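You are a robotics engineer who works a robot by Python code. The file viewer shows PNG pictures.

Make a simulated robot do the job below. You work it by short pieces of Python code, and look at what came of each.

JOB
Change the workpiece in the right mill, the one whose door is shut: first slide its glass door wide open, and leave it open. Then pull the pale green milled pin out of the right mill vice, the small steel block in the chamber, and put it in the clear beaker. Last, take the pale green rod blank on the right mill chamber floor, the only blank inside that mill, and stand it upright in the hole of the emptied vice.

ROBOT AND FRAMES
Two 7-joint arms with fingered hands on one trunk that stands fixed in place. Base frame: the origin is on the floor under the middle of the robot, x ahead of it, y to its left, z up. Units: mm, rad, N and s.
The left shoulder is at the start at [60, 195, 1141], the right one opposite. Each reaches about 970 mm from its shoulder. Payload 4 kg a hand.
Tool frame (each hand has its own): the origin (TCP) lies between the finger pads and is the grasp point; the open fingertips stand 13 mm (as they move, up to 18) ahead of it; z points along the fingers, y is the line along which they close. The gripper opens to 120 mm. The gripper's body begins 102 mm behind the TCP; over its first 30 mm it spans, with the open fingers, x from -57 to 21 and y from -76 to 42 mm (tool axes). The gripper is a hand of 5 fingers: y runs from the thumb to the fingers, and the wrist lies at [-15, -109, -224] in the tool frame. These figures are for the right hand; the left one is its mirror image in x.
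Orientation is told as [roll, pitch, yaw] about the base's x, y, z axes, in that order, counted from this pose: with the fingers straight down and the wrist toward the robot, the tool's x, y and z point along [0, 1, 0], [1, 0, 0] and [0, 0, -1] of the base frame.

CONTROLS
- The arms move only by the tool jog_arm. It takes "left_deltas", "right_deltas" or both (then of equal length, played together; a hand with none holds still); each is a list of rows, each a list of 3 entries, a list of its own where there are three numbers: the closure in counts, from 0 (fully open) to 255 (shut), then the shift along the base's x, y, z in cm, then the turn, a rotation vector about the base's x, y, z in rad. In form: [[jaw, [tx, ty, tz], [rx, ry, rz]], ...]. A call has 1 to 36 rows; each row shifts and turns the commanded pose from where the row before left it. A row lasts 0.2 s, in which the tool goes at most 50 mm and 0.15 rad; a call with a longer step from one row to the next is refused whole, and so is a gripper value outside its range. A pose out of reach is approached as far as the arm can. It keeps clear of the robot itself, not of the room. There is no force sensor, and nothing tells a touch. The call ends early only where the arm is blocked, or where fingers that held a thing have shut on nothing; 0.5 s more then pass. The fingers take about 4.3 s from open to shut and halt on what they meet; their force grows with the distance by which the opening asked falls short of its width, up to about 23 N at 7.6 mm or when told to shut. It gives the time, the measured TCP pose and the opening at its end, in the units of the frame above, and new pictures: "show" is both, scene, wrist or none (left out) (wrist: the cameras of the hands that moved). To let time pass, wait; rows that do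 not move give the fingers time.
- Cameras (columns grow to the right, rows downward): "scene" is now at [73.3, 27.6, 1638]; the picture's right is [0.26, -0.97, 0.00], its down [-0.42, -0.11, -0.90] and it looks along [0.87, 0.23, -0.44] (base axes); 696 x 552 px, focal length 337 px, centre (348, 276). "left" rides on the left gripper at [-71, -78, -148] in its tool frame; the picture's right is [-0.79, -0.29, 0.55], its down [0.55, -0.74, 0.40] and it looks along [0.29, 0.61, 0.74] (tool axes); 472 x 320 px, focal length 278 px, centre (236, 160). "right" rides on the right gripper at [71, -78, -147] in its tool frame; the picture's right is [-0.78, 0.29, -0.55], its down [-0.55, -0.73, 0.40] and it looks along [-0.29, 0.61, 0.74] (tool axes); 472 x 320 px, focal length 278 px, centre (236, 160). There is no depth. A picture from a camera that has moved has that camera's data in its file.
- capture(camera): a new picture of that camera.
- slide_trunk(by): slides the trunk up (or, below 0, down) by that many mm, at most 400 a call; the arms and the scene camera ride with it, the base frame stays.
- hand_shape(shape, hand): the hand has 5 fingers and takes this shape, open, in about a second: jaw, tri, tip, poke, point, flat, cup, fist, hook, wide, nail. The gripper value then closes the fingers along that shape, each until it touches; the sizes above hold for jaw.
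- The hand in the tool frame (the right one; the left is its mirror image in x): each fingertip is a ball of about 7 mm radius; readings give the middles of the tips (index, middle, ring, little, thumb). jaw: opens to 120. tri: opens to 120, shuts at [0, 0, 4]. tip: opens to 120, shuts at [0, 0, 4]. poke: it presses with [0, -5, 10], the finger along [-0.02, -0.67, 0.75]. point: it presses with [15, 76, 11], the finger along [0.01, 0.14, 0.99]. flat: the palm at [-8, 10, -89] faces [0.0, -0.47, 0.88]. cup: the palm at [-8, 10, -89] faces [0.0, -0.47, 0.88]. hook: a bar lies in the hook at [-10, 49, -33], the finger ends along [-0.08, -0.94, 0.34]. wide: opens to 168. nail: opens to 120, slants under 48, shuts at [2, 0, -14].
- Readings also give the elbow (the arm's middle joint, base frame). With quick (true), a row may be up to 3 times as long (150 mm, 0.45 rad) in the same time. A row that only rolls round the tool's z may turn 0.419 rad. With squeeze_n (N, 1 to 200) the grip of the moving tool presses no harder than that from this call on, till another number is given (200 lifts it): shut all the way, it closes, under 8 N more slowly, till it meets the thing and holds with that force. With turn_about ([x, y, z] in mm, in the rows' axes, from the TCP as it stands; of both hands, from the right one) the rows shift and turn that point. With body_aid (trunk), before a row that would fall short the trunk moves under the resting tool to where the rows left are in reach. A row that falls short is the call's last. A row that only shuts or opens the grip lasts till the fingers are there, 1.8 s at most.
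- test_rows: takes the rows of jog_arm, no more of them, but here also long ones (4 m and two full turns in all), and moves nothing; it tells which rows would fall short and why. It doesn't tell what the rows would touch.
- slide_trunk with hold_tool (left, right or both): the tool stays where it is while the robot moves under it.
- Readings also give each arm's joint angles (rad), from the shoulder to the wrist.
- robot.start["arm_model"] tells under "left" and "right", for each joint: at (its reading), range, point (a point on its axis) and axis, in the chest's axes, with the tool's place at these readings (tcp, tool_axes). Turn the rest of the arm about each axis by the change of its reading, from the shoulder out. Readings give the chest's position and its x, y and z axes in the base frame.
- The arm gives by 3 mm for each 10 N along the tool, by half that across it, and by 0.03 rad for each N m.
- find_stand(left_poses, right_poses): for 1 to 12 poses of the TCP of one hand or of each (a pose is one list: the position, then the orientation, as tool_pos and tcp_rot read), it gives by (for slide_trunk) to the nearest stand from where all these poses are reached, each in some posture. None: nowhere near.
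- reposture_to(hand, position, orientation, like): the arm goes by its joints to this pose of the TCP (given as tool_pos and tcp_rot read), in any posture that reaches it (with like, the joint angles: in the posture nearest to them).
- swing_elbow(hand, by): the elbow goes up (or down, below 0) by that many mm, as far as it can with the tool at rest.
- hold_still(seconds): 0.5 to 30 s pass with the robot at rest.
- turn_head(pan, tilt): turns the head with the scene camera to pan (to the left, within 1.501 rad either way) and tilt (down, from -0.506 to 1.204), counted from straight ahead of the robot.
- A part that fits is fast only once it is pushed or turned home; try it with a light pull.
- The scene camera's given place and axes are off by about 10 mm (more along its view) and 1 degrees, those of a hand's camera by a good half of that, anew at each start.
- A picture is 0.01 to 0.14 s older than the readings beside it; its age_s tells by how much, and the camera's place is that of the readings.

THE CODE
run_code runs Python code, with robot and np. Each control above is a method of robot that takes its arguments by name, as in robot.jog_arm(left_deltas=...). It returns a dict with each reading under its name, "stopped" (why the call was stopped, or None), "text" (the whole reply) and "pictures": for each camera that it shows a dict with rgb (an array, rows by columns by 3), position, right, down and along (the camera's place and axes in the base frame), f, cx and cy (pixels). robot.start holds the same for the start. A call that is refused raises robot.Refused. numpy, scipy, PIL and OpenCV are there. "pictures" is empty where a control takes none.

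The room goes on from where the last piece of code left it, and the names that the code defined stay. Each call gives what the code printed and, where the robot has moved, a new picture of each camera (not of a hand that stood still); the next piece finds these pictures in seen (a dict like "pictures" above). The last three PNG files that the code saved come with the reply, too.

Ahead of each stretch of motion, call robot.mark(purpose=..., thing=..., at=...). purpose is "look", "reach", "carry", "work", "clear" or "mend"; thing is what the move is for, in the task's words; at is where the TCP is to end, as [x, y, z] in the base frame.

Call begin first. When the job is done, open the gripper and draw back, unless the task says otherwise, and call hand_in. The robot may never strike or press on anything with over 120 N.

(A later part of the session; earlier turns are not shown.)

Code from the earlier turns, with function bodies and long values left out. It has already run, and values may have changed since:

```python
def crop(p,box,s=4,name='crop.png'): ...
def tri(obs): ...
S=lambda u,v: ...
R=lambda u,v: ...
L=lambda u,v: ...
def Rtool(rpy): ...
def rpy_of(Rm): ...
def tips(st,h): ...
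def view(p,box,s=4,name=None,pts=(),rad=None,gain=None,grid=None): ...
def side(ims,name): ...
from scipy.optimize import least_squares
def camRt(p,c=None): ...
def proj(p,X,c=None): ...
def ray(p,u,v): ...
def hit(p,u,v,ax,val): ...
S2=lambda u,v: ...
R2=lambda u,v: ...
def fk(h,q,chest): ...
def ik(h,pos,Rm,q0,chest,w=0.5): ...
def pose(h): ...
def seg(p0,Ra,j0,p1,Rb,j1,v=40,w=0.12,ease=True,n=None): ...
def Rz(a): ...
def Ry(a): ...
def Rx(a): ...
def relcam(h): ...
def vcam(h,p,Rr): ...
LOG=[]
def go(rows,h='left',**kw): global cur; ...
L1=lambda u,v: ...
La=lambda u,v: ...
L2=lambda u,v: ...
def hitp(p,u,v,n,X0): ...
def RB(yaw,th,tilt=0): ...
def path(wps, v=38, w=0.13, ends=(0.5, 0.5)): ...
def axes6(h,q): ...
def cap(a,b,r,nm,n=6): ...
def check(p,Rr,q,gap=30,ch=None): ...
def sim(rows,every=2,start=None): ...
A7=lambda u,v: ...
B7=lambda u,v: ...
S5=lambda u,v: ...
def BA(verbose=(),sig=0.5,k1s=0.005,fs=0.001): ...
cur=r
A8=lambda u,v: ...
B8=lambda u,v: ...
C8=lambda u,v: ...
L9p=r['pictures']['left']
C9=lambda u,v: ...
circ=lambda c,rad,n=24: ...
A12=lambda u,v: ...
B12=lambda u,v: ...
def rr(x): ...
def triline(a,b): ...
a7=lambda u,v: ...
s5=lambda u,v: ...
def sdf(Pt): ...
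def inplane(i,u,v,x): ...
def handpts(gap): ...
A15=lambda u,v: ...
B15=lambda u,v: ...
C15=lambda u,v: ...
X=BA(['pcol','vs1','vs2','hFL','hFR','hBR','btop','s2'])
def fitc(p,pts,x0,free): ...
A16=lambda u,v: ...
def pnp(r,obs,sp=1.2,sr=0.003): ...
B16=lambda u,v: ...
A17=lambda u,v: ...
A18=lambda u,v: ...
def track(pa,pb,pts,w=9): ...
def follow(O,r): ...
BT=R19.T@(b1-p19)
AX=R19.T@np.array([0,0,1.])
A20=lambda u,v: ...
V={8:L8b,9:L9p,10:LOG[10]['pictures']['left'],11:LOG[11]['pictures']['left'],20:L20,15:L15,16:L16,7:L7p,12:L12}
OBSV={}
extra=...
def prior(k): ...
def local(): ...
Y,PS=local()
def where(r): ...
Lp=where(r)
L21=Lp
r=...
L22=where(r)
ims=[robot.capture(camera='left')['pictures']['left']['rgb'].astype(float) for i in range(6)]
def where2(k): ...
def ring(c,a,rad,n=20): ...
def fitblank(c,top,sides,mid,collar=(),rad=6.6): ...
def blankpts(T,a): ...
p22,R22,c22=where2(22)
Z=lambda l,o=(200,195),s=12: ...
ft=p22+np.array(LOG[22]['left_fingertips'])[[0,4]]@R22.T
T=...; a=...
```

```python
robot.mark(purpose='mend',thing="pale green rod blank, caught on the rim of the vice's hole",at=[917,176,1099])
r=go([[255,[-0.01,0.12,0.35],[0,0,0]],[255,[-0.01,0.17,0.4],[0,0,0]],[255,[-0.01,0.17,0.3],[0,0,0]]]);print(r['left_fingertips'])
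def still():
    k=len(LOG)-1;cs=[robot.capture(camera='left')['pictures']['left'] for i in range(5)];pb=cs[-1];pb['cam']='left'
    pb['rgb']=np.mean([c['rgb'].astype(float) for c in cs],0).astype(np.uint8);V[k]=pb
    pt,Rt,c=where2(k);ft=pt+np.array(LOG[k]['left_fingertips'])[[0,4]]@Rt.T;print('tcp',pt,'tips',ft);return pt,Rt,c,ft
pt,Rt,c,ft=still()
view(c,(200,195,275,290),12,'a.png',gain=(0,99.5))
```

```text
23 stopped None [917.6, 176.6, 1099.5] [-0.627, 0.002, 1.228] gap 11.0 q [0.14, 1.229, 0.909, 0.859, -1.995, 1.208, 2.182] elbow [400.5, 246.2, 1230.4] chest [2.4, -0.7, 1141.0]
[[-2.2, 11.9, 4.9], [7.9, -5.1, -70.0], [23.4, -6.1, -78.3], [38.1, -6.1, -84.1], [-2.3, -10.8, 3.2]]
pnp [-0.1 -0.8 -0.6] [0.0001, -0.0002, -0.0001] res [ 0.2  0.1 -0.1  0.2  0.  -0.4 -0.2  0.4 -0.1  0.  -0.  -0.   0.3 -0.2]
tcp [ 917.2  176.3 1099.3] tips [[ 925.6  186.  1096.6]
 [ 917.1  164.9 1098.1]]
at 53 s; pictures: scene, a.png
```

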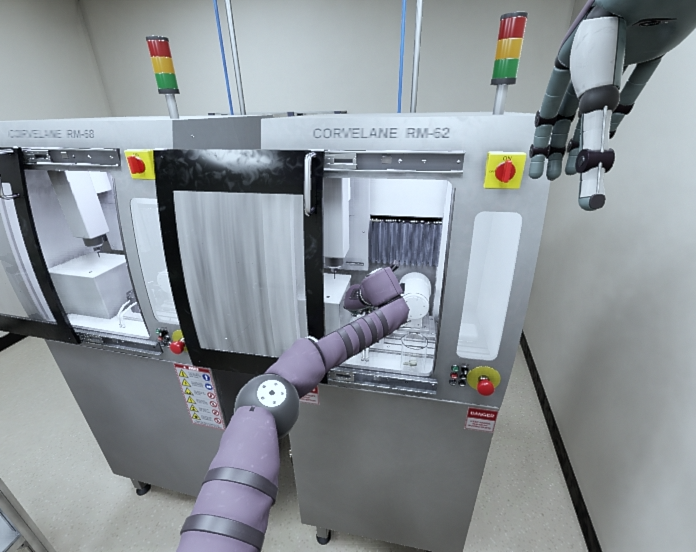

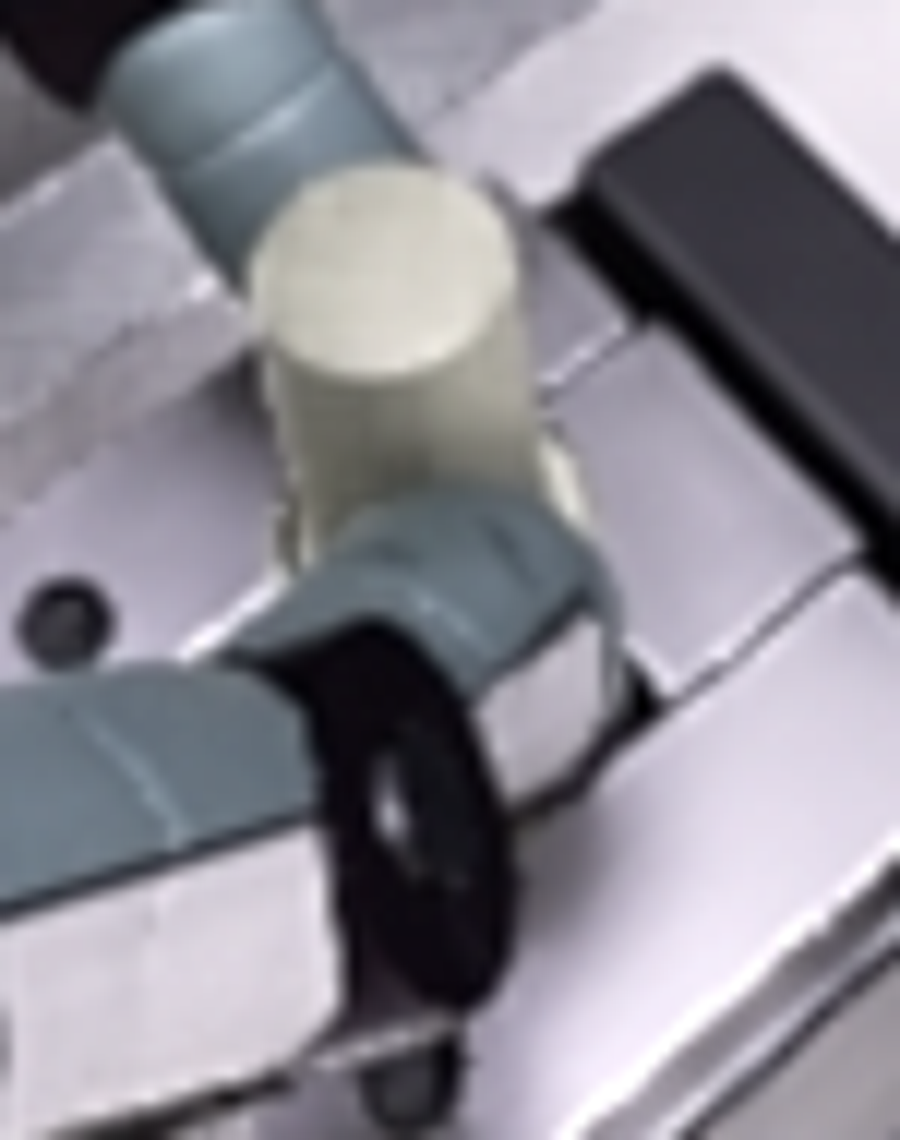

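```python
T,a=fitblank(c,Z([(249,285),(270,218),(330,172),(400,160),(475,188),(515,262),(495,325),(435,372),(360,381),(285,352)]),Z([(268,400),(283,460),(300,545),(528,360),(540,430)]),ft.mean(0),Z([(555,432),(582,480),(278,520),(276,555)]))
print(T,a.round(3).tolist(),np.degrees(np.arccos(a[2])),'foot',T-42*a,'grip below top',(T-ft)@a)
view(c,(200,195,275,290),12,'a.png',blankpts(T,a)+list(ft),gain=(0,99.5))
T23,a23,p23,R23=T,a,pt,Rt
# the same fit on the picture before the jam, as a check
p21,R21,c21=where2(21);ft21=p21+np.array(LOG[21]['left_fingertips'])[[0,4]]@R21.T
T0=p21+R21@BT;a0=R21@AX
view(c21,(200,195,275,290),12,'b.png',blankpts(T0,a0)+list(ft21)+[Y[n] for n in('vs1','hFL','seamR','vtl')],gain=(0,99.5))
q0=np.array(cur['left_joint angles'])
for ang in(6,9,12):print(ang,check(pt,Rx(ang)@Rt,q0,12)[:3])
```

```text
[-0.   0.2  0.4  0.4 -0.4  0.1  0.6  0.8 -0.5 -0.5  0.  -0.1 -2.4 -1.8
  1.7  1.1  1.8  0.   1.1  2.6  0.3 -0. ]
[ 919.6  178.2 1113.5] [-0.014, 0.178, 0.984] 10.255024062562711 foot [ 920.2  170.7 1072.1] grip below top [15.2 17.4]
pnp [-0.   0.3 -0.5] [0.0009, -0.0002, -0.0006] res [ 0.1 -0.   0.2  0.1 -0.1  0.   0.1 -0.2 -0.5  0.4  0.1 -0.1 -0.   0.
  0.1 -0.   0.1 -0.2]
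6 (array([ 0.1,  1.2,  0.9,  0.8, -2. ,  1.2,  2.2]), np.float64(0.00013452260444819886), [(12, 'vice', 'thumb'), (16, 'box', 'ring'), (27, 'blk', 'thumb'), (32, 'spindle', 'palm'), (39, 'jamb', 'wrist'), (50, 'hose', 'thumb'), (56, 'cyl', 'thumb'), (66, 'door', 'palm'), (88, 'beaker', 'thumbB'), (91, 'plate', 'thumb'), (108, 'floor', 'thumb'), (130, 'sill', 'ring'), (145, 'doorTop', 'wrist'), (183, 'top', 'wrist')])
9 (array([ 0.1,  1.2,  0.8,  0.8, -2.1,  1.2,  2.2]), np.float64(0.00020897801297028415), [(11, 'vice', 'thumb'), (18, 'box', 'ring'), (27, 'blk', 'thumb'), (33, 'jamb', 'wrist'), (36, 'spindle', 'palm'), (49, 'hose', 'thumb'), (56, 'cyl', 'thumb'), (68, 'door', 'palm'), (85, 'beaker', 'thumbB'), (90, 'plate', 'thumb'), (107, 'floor', 'thumb'), (132, 'sill', 'ring'), (154, 'doorTop', 'wrist'), (186, 'top', 'wrist')])
12 (array([ 0.1,  1.3,  0.8,  0.8, -2.1,  1.3,  2.1]), np.float64(0.0002865948313467819), [(10, 'vice', 'thumb'), (20, 'box', 'ring'), (28, 'blk', 'thumb'), (28, 'jamb', 'wrist'), (39, 'spindle', 'palm'), (49, 'hose', 'thumb'), (56, 'cyl', 'thumb'), (70, 'door', 'palm'), (83, 'beaker', 'thumbB'), (89, 'plate', 'thumb'), (106, 'floor', 'thumb'), (133, 'sill', 'ring'), (164, 'doorTop', 'wrist'), (190, 'top', 'wrist')])
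at 53 s; pictures: a.png, b.png
```

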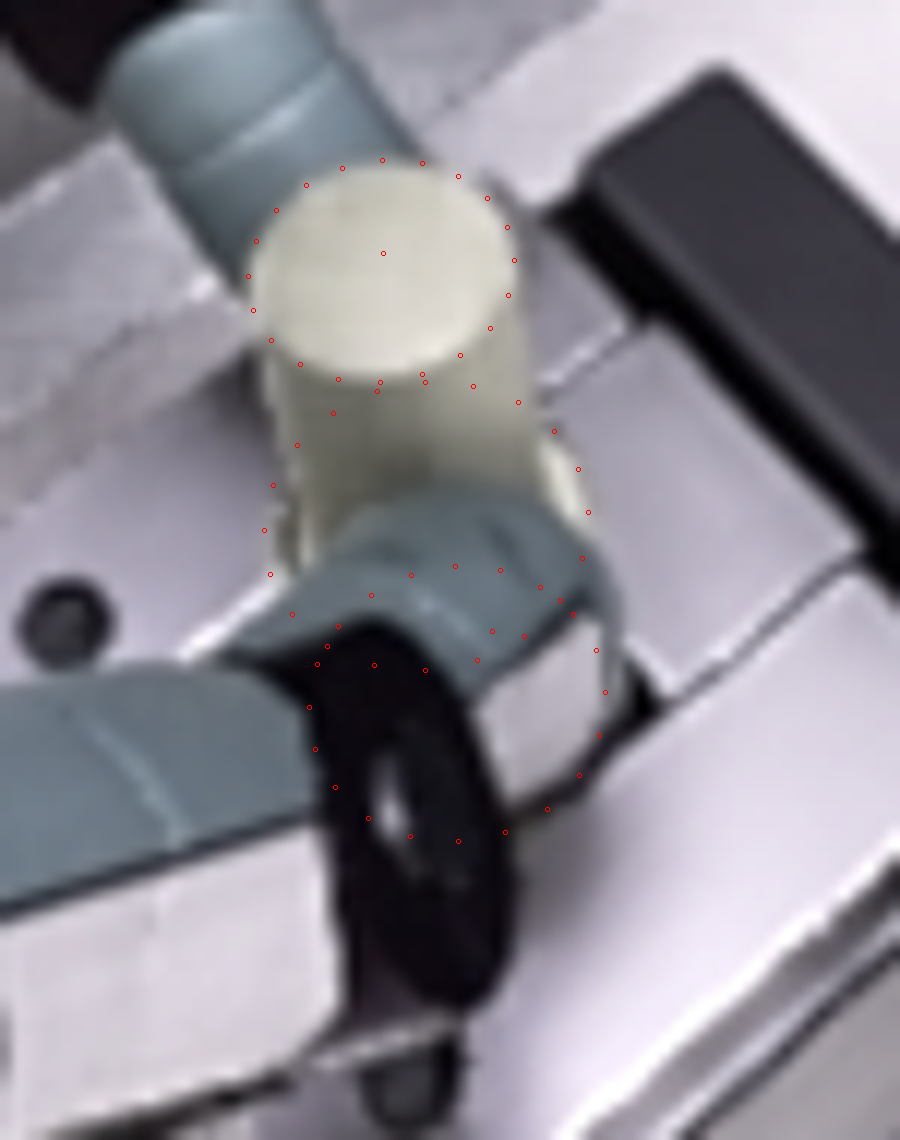

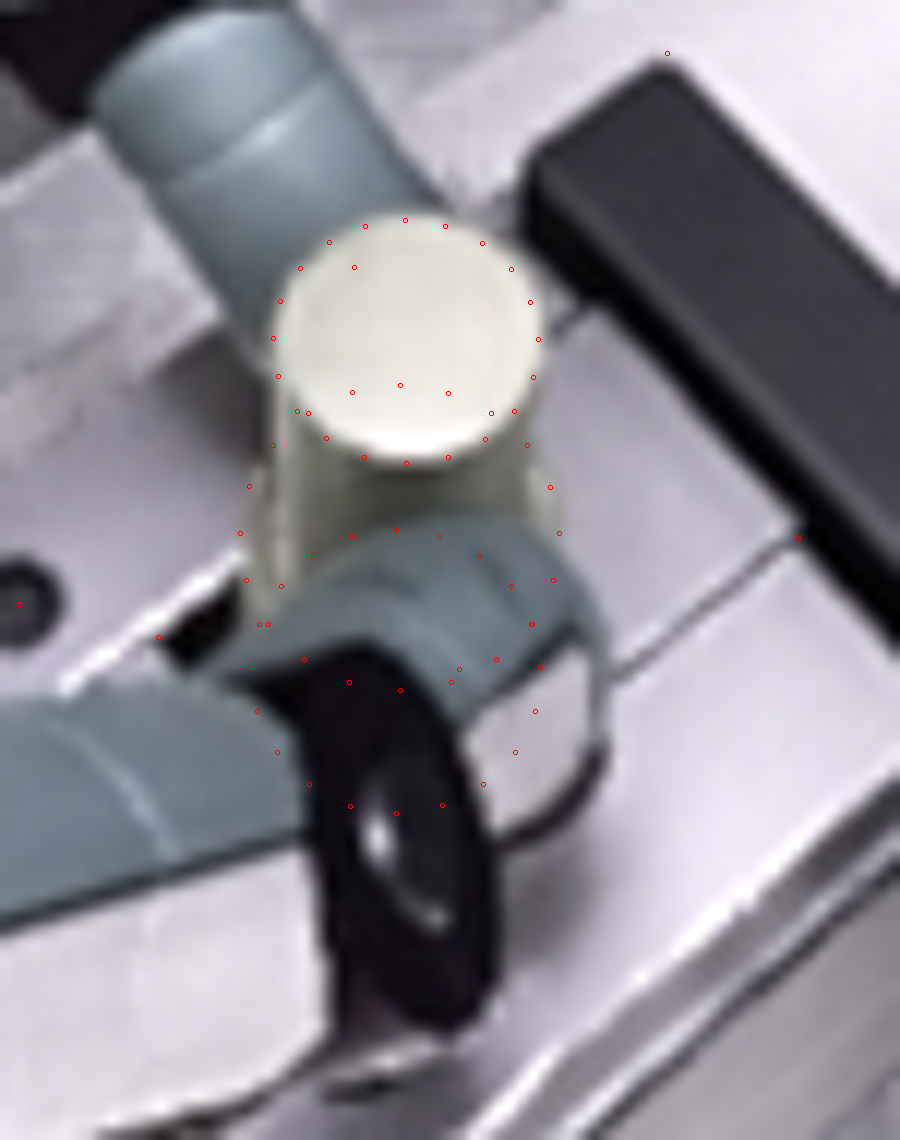

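```python
foot=T23-42*a23;d=np.radians
rows=[[255,[-0.02,0.06,0.06],[d(1.5),0,0]],[255,[-0.01,0.05,0.02],[d(2),0,0]],[255,[0,0.02,-0.03],[d(1.5),0,0]],[255,[0,0,-0.12],[d(1.5),0,0]],[255,[0,-0.02,-0.15],[d(1.2),0,0]],[255,[0,-0.02,-0.13],[d(0.8),0,0]]]
r=go(rows,turn_about=(foot-p23).tolist());print(r['left_fingertips'])
print('expected',foot+[-.3,.9,-3.5]+Rx(8.5)@(p23-foot))
pt,Rt,c,ft=still()
T=pt+Rt@R23.T@(T23-p23);a=Rt@R23.T@a23;print(T,a.round(3).tolist(),T-42*a)
view(c,(200,195,275,290),12,'a.png',blankpts(T,a)[:40],gain=(0,99.5))
```

```text
24 stopped None [917.4, 172.7, 1095.3] [-0.577, -0.139, 1.221] gap 10.6 q [0.096, 1.26, 0.86, 0.834, -2.087, 1.253, 2.157] elbow [402.5, 227.3, 1219.1] chest [2.7, -0.7, 1140.8]
[[-0.7, 10.4, 3.8], [7.9, -5.1, -70.0], [23.4, -6.1, -78.3], [38.1, -6.1, -84.1], [0.2, -11.9, 3.1]]
expected [ 916.9  173.1 1096.4]
pnp [ 0.3 -0.2  0.2] [0.0001, 0.0005, -0.0001] res [-0.1 -0.  -0.1 -0.3  2.2  1.8 -0.5 -0.5 -0.   0.1 -0.3  0.1 -0.4  0.1
 -0.8 -1.2]
tcp [ 917.7  172.6 1095.7] tips [[ 923.8  181.7 1094.4]
 [ 915.2  161.3 1091.4]]
[ 920.1  172.3 1110. ] [-0.012, 0.03, 0.999] [ 920.6  171.  1068. ]
at 54 s; pictures: scene, left, a.png
```

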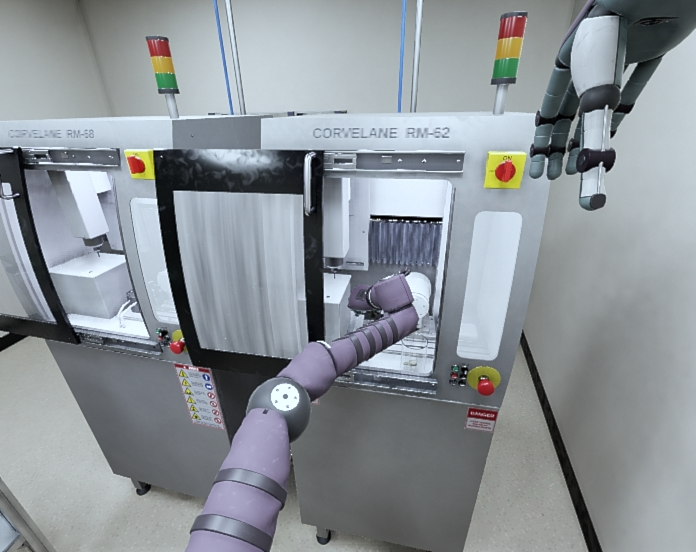

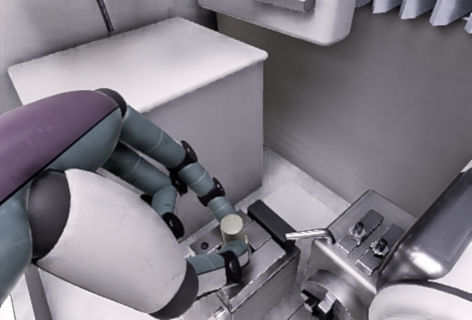

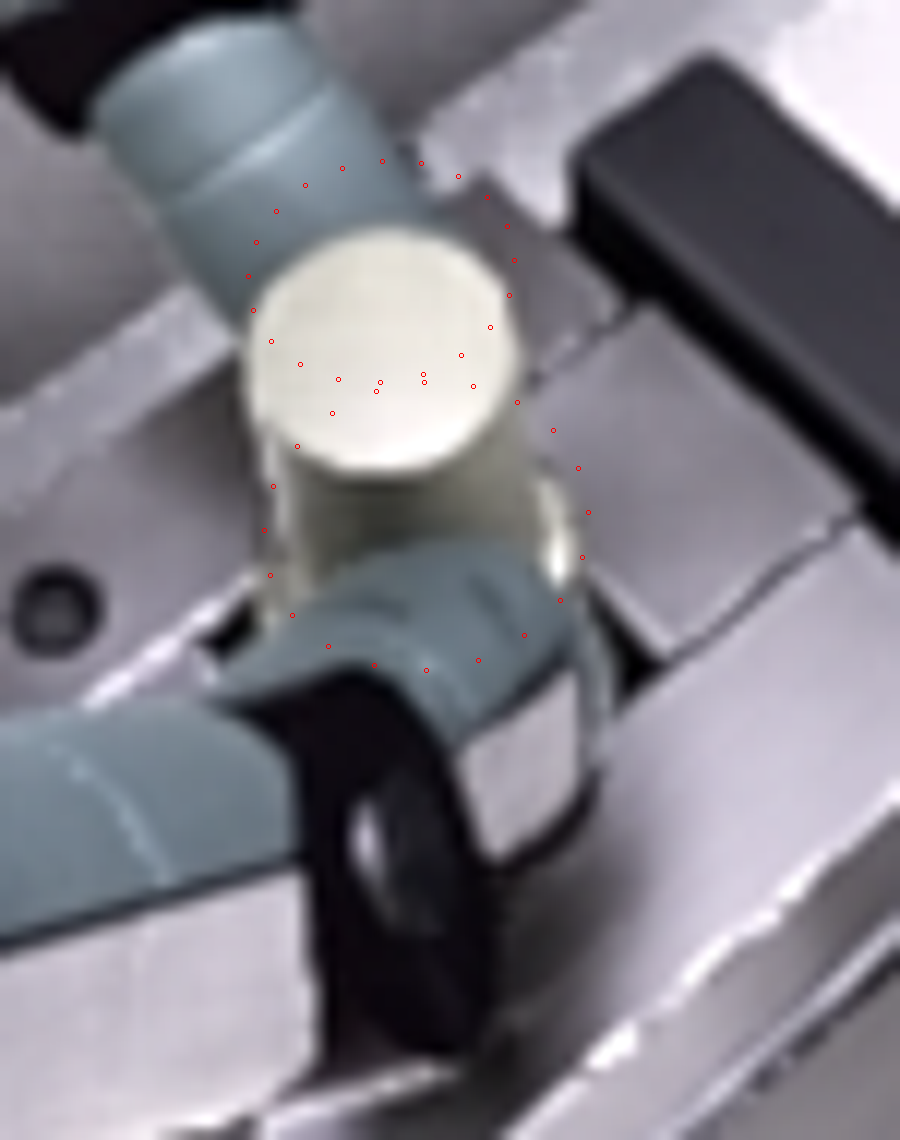

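```python
T,a=fitblank(c,Z([(247,358),(268,288),(325,240),(395,228),(475,262),(517,345),(497,412),(440,460),(370,473),(290,440)]),Z([(252,440),(262,500),(528,420),(534,465)]),ft.mean(0),Z([(555,485),(575,550),(254,590),(260,630)]))
print(T,a.round(3).tolist(),np.degrees(np.arccos(a[2])),'foot',T-42*a,'step',T-23*a,'grip below top',(T-ft)@a)
view(c,(200,195,275,290),12,'a.png',blankpts(T,a)+list(ft),gain=(0,99.5))
print(check(pt-[0,0,7],Rt,np.array(cur['left_joint angles']),22)[2][:4])
```

```text
[-0.5 -0.2  0.3 -0.  -0.9  0.   0.3  0.2 -0.2 -1.3 -0.   0.3 -1.   0.3
  2.7  3.5  1.8  2.7  2.1  2.2  0.3]
[ 917.5  168.9 1109.6] [-0.045, -0.079, 0.996] 5.2056161638204905 foot [ 919.4  172.2 1067.8] step [ 918.6  170.7 1086.7] grip below top [16.5 17.4]
[(0, 'vice', 'thumb'), (21, 'box', 'ring'), (25, 'blk', 'thumb'), (32, 'jamb', 'wrist')]
at 54 s; pictures: a.png
```

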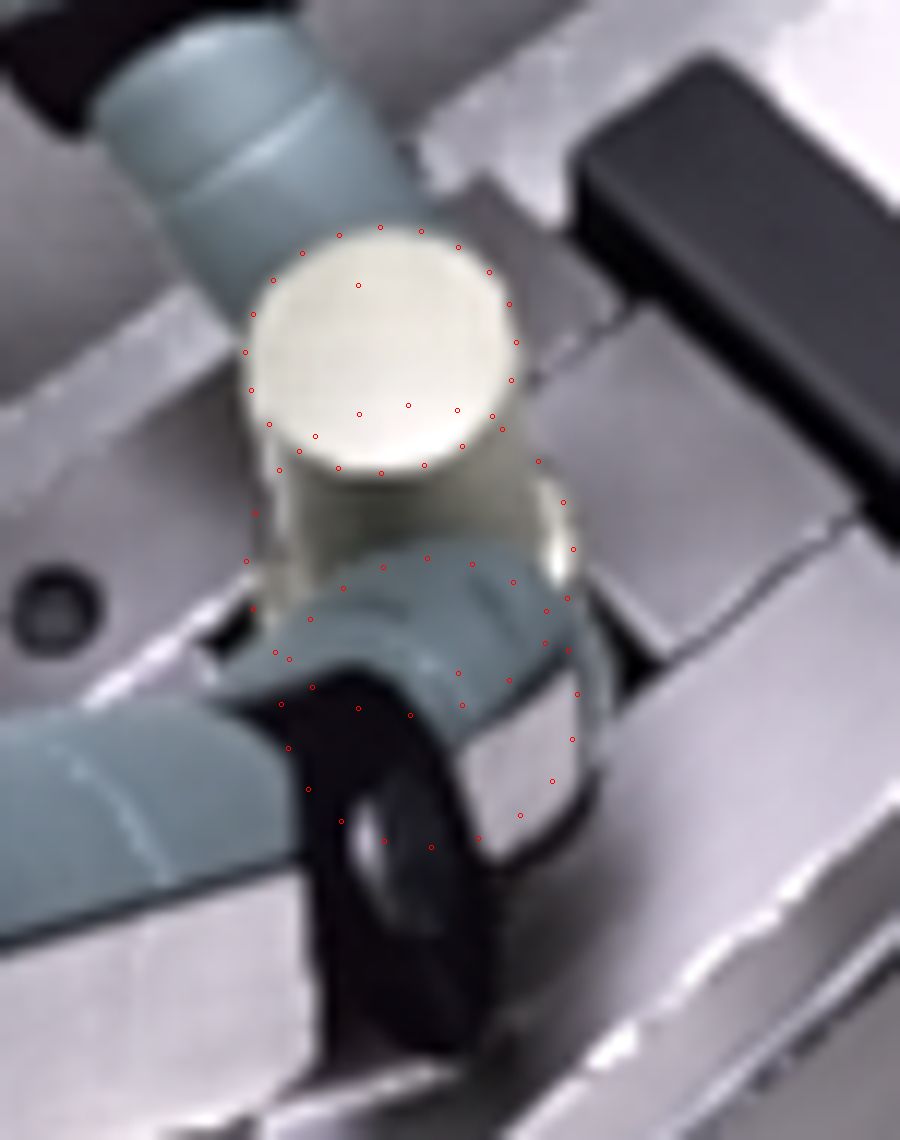

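```python
robot.mark(purpose='carry',thing="pale green rod blank, down to its seat in the vice",at=(pt+[0.6,1.3,-9]).round().tolist())
piv=np.array([919.4,171.5,1072.]);p24=pt.copy()
rows=[[255,[0,0,-0.08],[d(-1.8),d(0.8),0]],[255,[0,0,-0.17],[d(-1.7),d(0.7),0]],[255,[0,0,-0.25],[0,0,0]],[255,[0,0,-0.24],[0,0,0]],[255,[0,0,-0.15],[0,0,0]]]
r=go(rows,turn_about=(piv-pt).tolist());print(r['left_fingertips'])
print('expected',piv+[0,0,-8.9]+Ry(1.5)@Rx(-3.5)@(p24-piv))
pt,Rt,c,ft=still()
view(c,(200,195,275,290),12,'a.png',blankpts(np.array([919.6,171.3,1100.8]),np.array([0,0,1.]))[:40],gain=(0,99.5))
```

```text
25 stopped None [917.0, 174.3, 1088.2] [-0.572, -0.069, 1.221] gap 10.8 q [0.106, 1.265, 0.887, 0.813, -2.035, 1.239, 2.136] elbow [405.2, 229.0, 1215.9] chest [2.6, -0.8, 1140.9]
[[-1.3, 10.5, 4.3], [7.9, -5.1, -70.0], [23.4, -6.1, -78.3], [38.1, -6.1, -84.1], [-0.4, -12.7, 3.7]]
expected [ 918.3  174.  1086.8]
pnp [ 0.  -0.1 -0.1] [0.0004, 0.0004, 0.0001] res [ 0.2 -0.1 -0.   0.2  0.8  0.8 -0.5 -0.   0.   0.1 -0.2  0.1 -0.4 -0.2
  0.1 -1. ]
tcp [ 917.2  174.6 1088.6] tips [[ 924.   183.5 1086.5]
 [ 915.1  162.1 1084.9]]
at 56 s; pictures: scene, left, a.png
```

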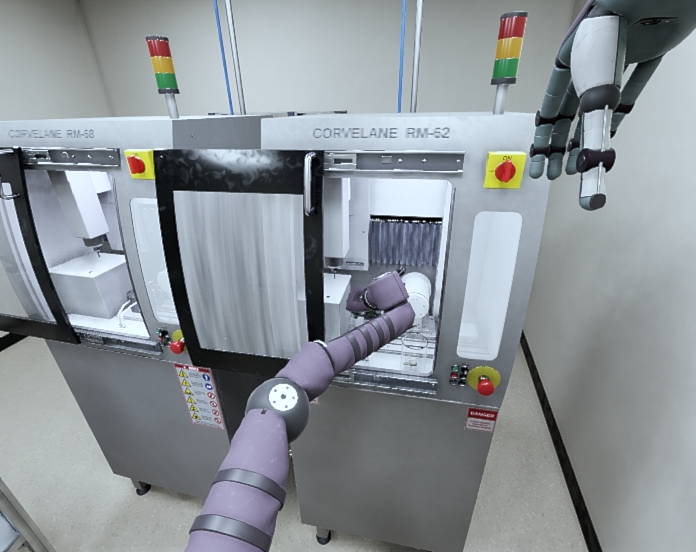

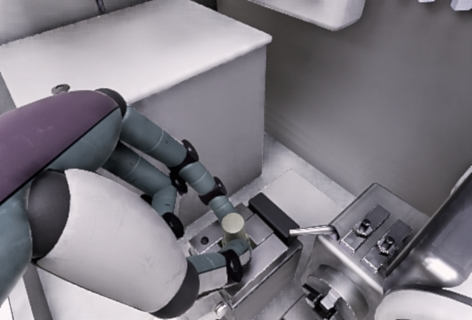

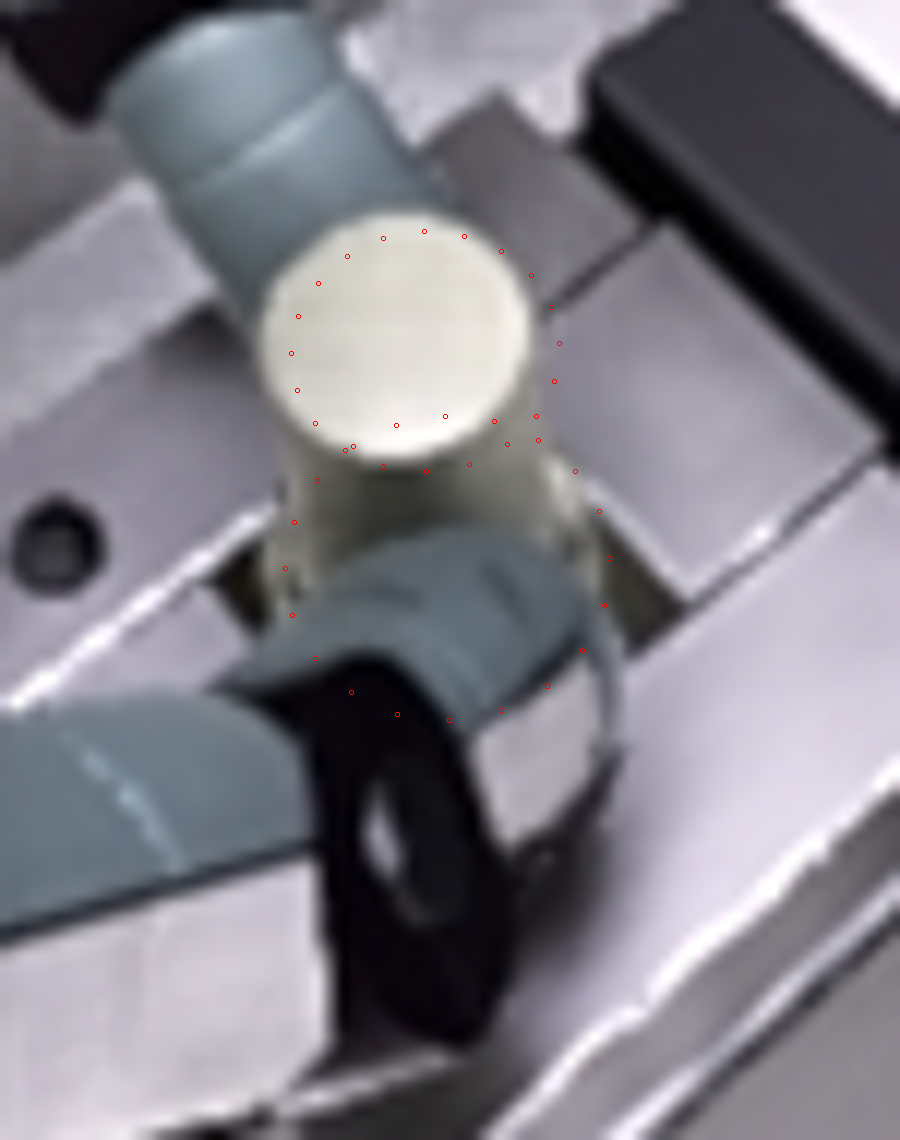

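```python
robot.mark(purpose='clear',thing="pale green rod blank, standing in the vice",at=[660,150,1280])
r=go([[245,[0,0,0.17],[0,0,0]],[196,[0,0,0],[0,0,0]]]);print(r['left_fingertips'])
pt,Rt,c,ft=still()
view(c,(200,195,275,290),12,'a.png',blankpts(np.array([919.6,171.3,1100.8]),np.array([0,0,1.]))[:40],gain=(0,99.5))
```

```text
26 stopped None [917.4, 174.4, 1088.0] [-0.57, -0.069, 1.221] gap 29.6 q [0.101, 1.267, 0.885, 0.805, -2.033, 1.239, 2.131] elbow [402.9, 232.2, 1218.0] chest [2.7, -0.6, 1140.8]
[[0.5, 21.1, 3.6], [7.6, -6.1, -57.7], [23.9, -10.3, -66.5], [37.5, -10.3, -74.4], [-0.3, -22.0, 3.1]]
pnp [ 0.7  0.4 -0.3] [0.0, -0.0002, 0.0006] res [ 0.3  0.1  0.2  0.4  1.1  1.1 -0.3  0.1 -0.7 -0.8  0.1 -0.2  0.2 -0.1
 -0.3 -0.1 -0.3 -0.5]
tcp [ 917.5  175.  1087.8] tips [[ 926.2  194.5 1086. ]
 [ 911.9  153.9 1083.9]]
at 57 s; pictures: scene, left, a.png
```

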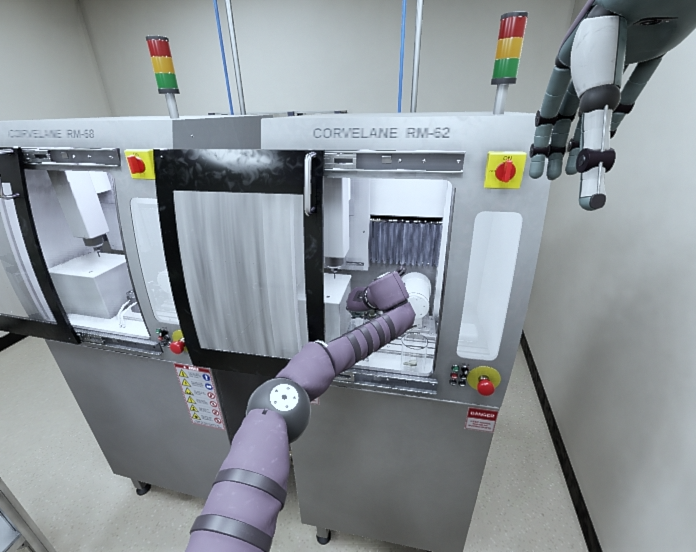

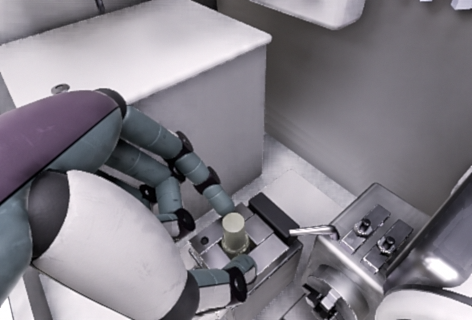

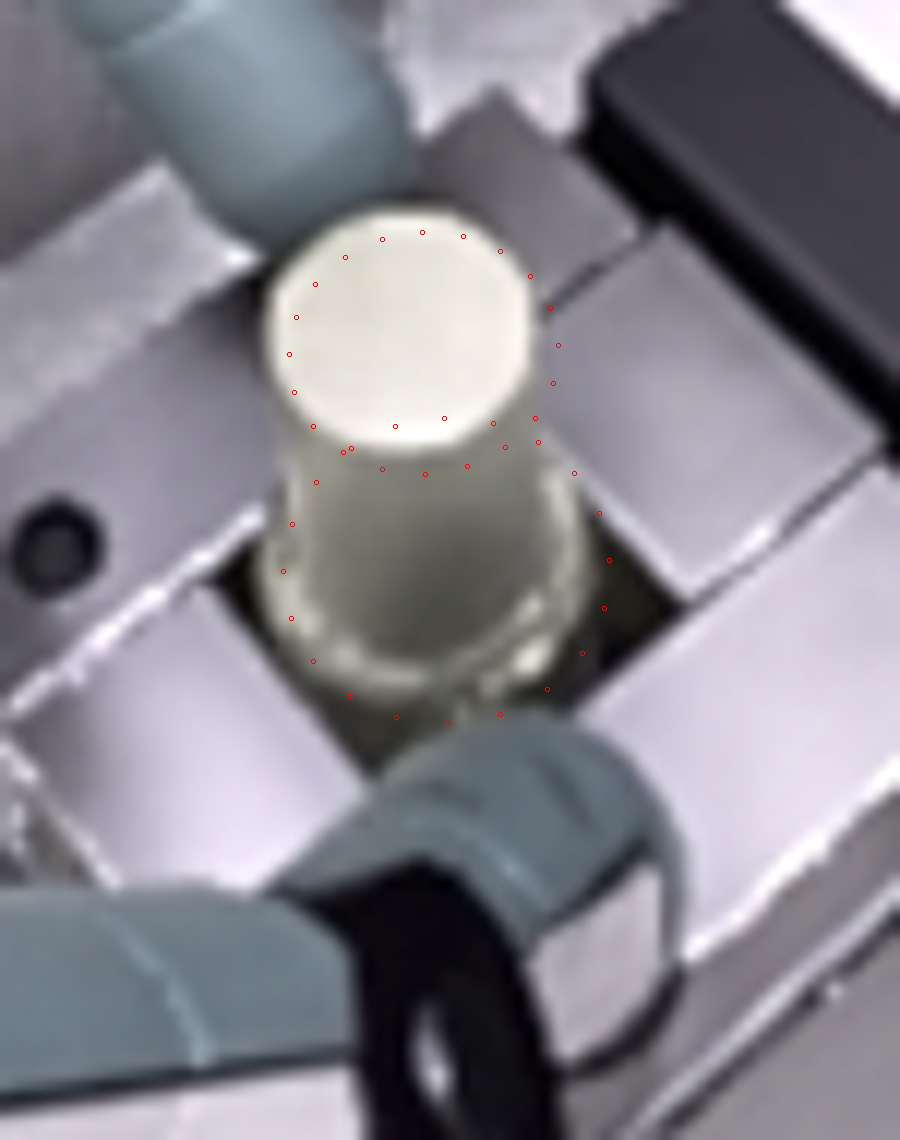

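```python
c26=c;p,Rr=pose('left');Ro=RB(-18,50)
rows=path([(p,Rr,196),(p+[-14,3,30],Rr,196,12),([800,140,1165],Ro,150,28)])
sim(rows,2)
r=go(rows)
k=len(LOG)-1;cs=[robot.capture(camera='left')['pictures']['left'] for i in range(5)];pb=cs[-1];pb['cam']='left';pb['rgb']=np.mean([c['rgb'].astype(float) for c in cs],0).astype(np.uint8);V[k]=pb
u=proj(pb,X['pcol']).astype(int);o27=(u[0]-35,u[1]-40);print(o27)
view(pb,(o27[0],o27[1],o27[0]+70,o27[1]+75),14,'a.png',gain=(0,99.5))
```

```text
0 [ 916.9  175.6 1092.7] [0.1, 1.27, 0.89, 0.8, -2.03, 1.24, 2.12] 0.0 el [ 406.  228. 1218.] [(5, 'vice', 'thumb'), (16, 'box', 'ring'), (27, 'blk', 'thumb')]
2 [ 907.8  177.4 1111.8] [0.12, 1.22, 0.9, 0.87, -2.02, 1.27, 2.13] 0.0 el [ 401.  239. 1231.] [(14, 'box', 'ring'), (24, 'vice', 'thumb'), (27, 'spindle', 'palm')]
4 [ 887.4  173.8 1131. ] [0.2, 1.13, 0.94, 1.06, -2.03, 1.31, 2.24] 0.0 el [ 390.  270. 1251.] [(26, 'box', 'ring'), (29, 'spindle', 'fing'), (42, 'door', 'palm')]
6 [ 843.9  157.8 1150.4] [0.3, 1.02, 1.01, 1.35, -2.03, 1.38, 2.42] 0.0 el [ 368.  309. 1277.] [(38, 'door', 'palm'), (48, 'box', 'fing'), (48, 'spindle', 'fing')]
8 [ 800.  140. 1165.] [0.37, 0.94, 1.07, 1.57, -2.01, 1.44, 2.56] 0.0 el [ 348.  332. 1298.] [(55, 'door', 'palm'), (64, 'jamb', 'cam'), (78, 'box', 'fing')]
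27 stopped None [800.1, 140.7, 1164.3] [-0.699, -0.002, 1.256] gap 51.1 q [0.372, 0.939, 1.08, 1.566, -2.019, 1.443, 2.559] elbow [346.0, 335.7, 1297.4] chest [2.4, -0.4, 1140.9]
(np.int64(263), np.int64(153))
at 60 s; pictures: scene, left, a.png
```

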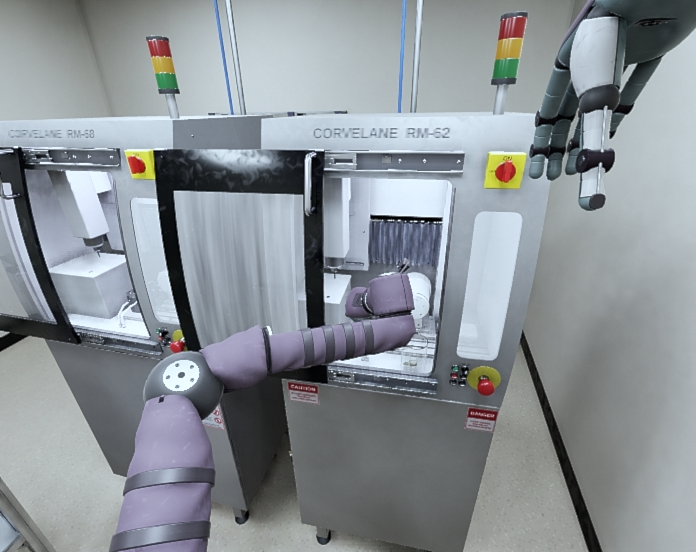

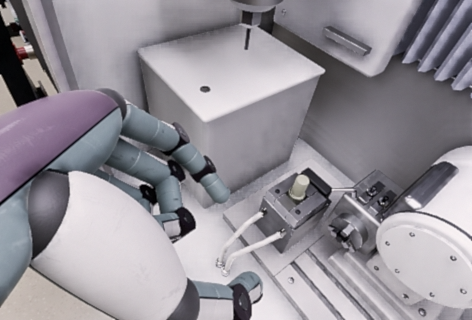

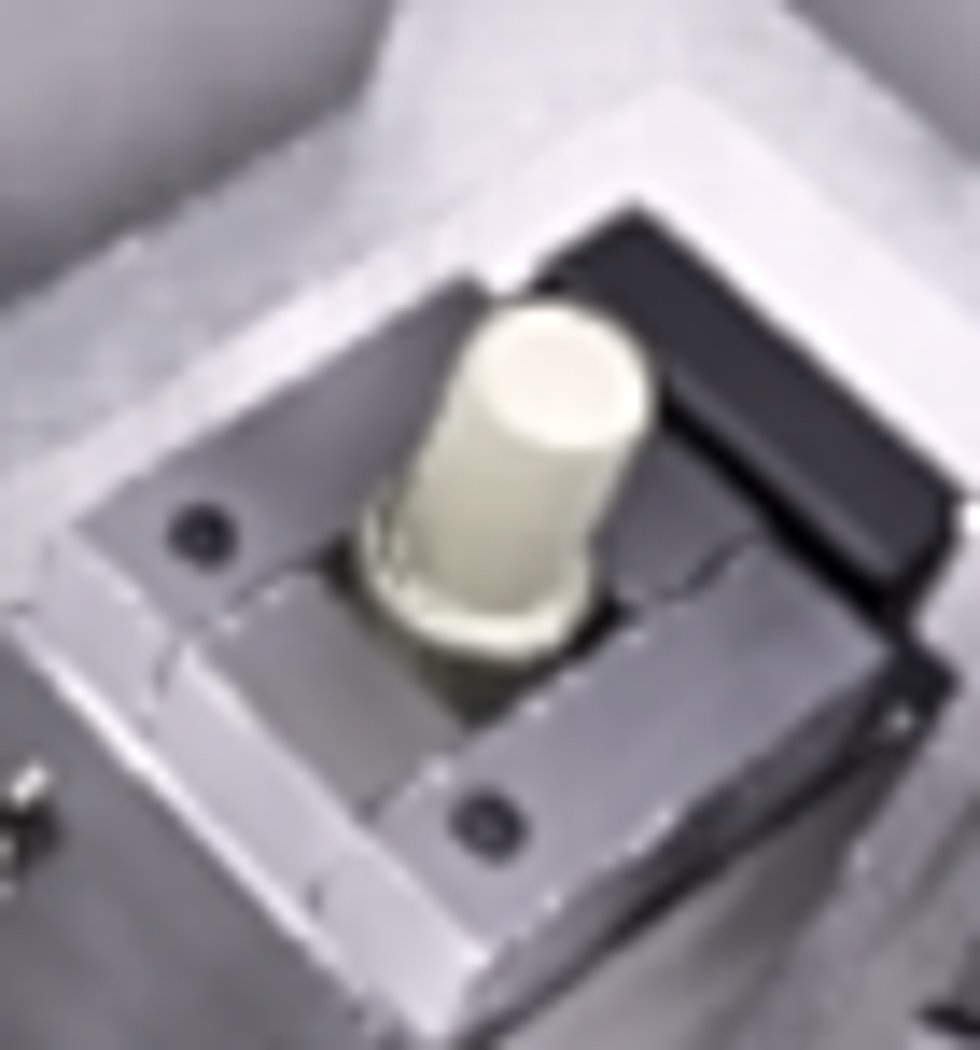

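```python
A27=lambda u,v:(pb,o27[0]+u/14,o27[1]+v/14)
p0,Ra=prior(27);pt,Rt=pnp({'left_tool_pos':p0,'left_tcp_rot':rpy_of(Ra)},{'vs1':A27(202,537),'vs2':A27(488,826),'vtl':A27(636,198),'vTR':A27(890,655),'vTL':A27(468,275),'hFR':A27(476,735),'hFL':A27(312,564)},.75,.002)
c27=vcam('left',pt,Rt)
top=tri([(c27,*A27(560,378)[1:]),(c26,200+401/12,195+330/12)]);col=tri([(c27,*A27(474,560)[1:]),(c26,200+424/12,195+553/12)]);print(top,col,'pin collar was',Y['pcol'],'vice top',Y['vs1'][2])
if col[0][2]-Y['pcol'][2]<2.5:
    p,Rr=pose('left');E=np.array([590,200,1180.])
    robot.mark(purpose='clear',thing="hand out of the right mill",at=E.tolist())
    rows=path([(p,Rr,150),([670,140,1175],Rr,90,35),(E,Rr,30,35)])
    t=robot.test_rows(left_deltas=rows);print(t['text']);sim(rows,2)
```

```text
pnp [ 0.4 -0.1  0.6] [0.0, -0.0009, -0.0004] res [ 0.1 -0.1  0.1  0.   0.1  0.   0.5  0.  -0.1 -0.1 -0.2  0.  -0.3 -0. ]
(array([ 918.9,  172.1, 1102.1]), [array([-0. , -0.1]), array([0.1, 0.2])]) (array([ 919. ,  172.4, 1077.9]), [array([-0.1, -0.1]), array([0.1, 0.3])]) pin collar was [ 919.6  171.3 1077.8] vice top 1074.5821969611975
every row is in reach
left fingertips at the last pose, as now bent (base frame): [[603.0, 228.0, 1178.0], [548.0, 206.0, 1218.0], [530.0, 209.0, 1216.0], [515.0, 212.0, 1213.0], [583.0, 168.0, 1178.0]]
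0 [ 783.1  140.5 1165.8] [0.41, 0.91, 1.1, 1.64, -2.01, 1.46, 2.59] 0.0 el [ 340.  342. 1303.] [(55, 'door', 'palm'), (67, 'jamb', 'cam'), (86, 'box', 'fing')]
2 [ 720.8  140.1 1171.1] [0.52, 0.8, 1.19, 1.89, -1.95, 1.51, 2.7] 0.0 el [ 307.  369. 1327.] [(55, 'door', 'fing'), (99, 'jamb', 'cam'), (127, 'box', 'fing')]
4 [ 670.  140. 1175.] [0.62, 0.72, 1.29, 2.06, -1.9, 1.54, 2.78] 0.0 el [ 278.  386. 1346.] [(64, 'door', 'fing'), (127, 'jamb', 'thumb'), (165, 'sill', 'fing')]
6 [ 629.1  155.1 1177.8] [0.77, 0.65, 1.41, 2.2, -1.85, 1.53, 2.82] 0.0 el [ 243.  405. 1360.] [(70, 'door', 'fing'), (163, 'jamb', 'thumb'), (184, 'sill', 'fing')]
8 [ 596.5  190.  1179.7] [1.0, 0.61, 1.6, 2.32, -1.83, 1.5, 2.8] 0.0 el [ 201.  433. 1362.] [(80, 'door', 'fing'), (203, 'sill', 'fing'), (208, 'jamb', 'thumb')]
9 [ 590.  200. 1180.] [1.07, 0.61, 1.64, 2.34, -1.83, 1.5, 2.79] 0.0 el [ 191.  441. 1360.] [(85, 'door', 'fing'), (207, 'sill', 'fing'), (216, 'doorTop', 'fing')]
at 60 s; pictures: scene
```

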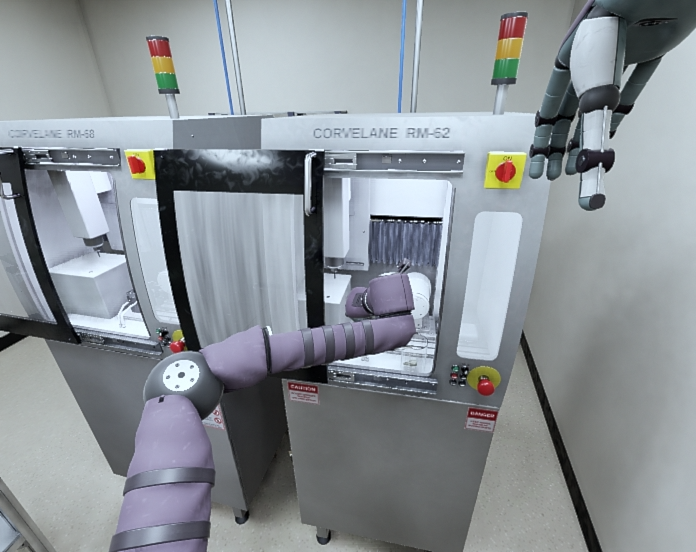

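```python
r=go(rows)
Sf=r['pictures']['scene']
view(Sf,(120,135,540,420),3,'a.png')
view(r['pictures']['left'],(272,100,472,320),5,'b.png')
cr=robot.capture(camera='right')['pictures']['right'];cr['cam']='right';view(cr,(60,20,220,190),6,'c.png')
```

```text
28 stopped None [590.9, 199.2, 1180.7] [-0.699, -0.002, 1.254] gap 104.6 q [1.066, 0.571, 1.634, 2.337, -1.813, 1.463, 2.798] elbow [185.5, 436.2, 1370.7] chest [0.1, 0.8, 1141.7]
at 62 s; pictures: scene, left, a.png, b.png, c.png
```

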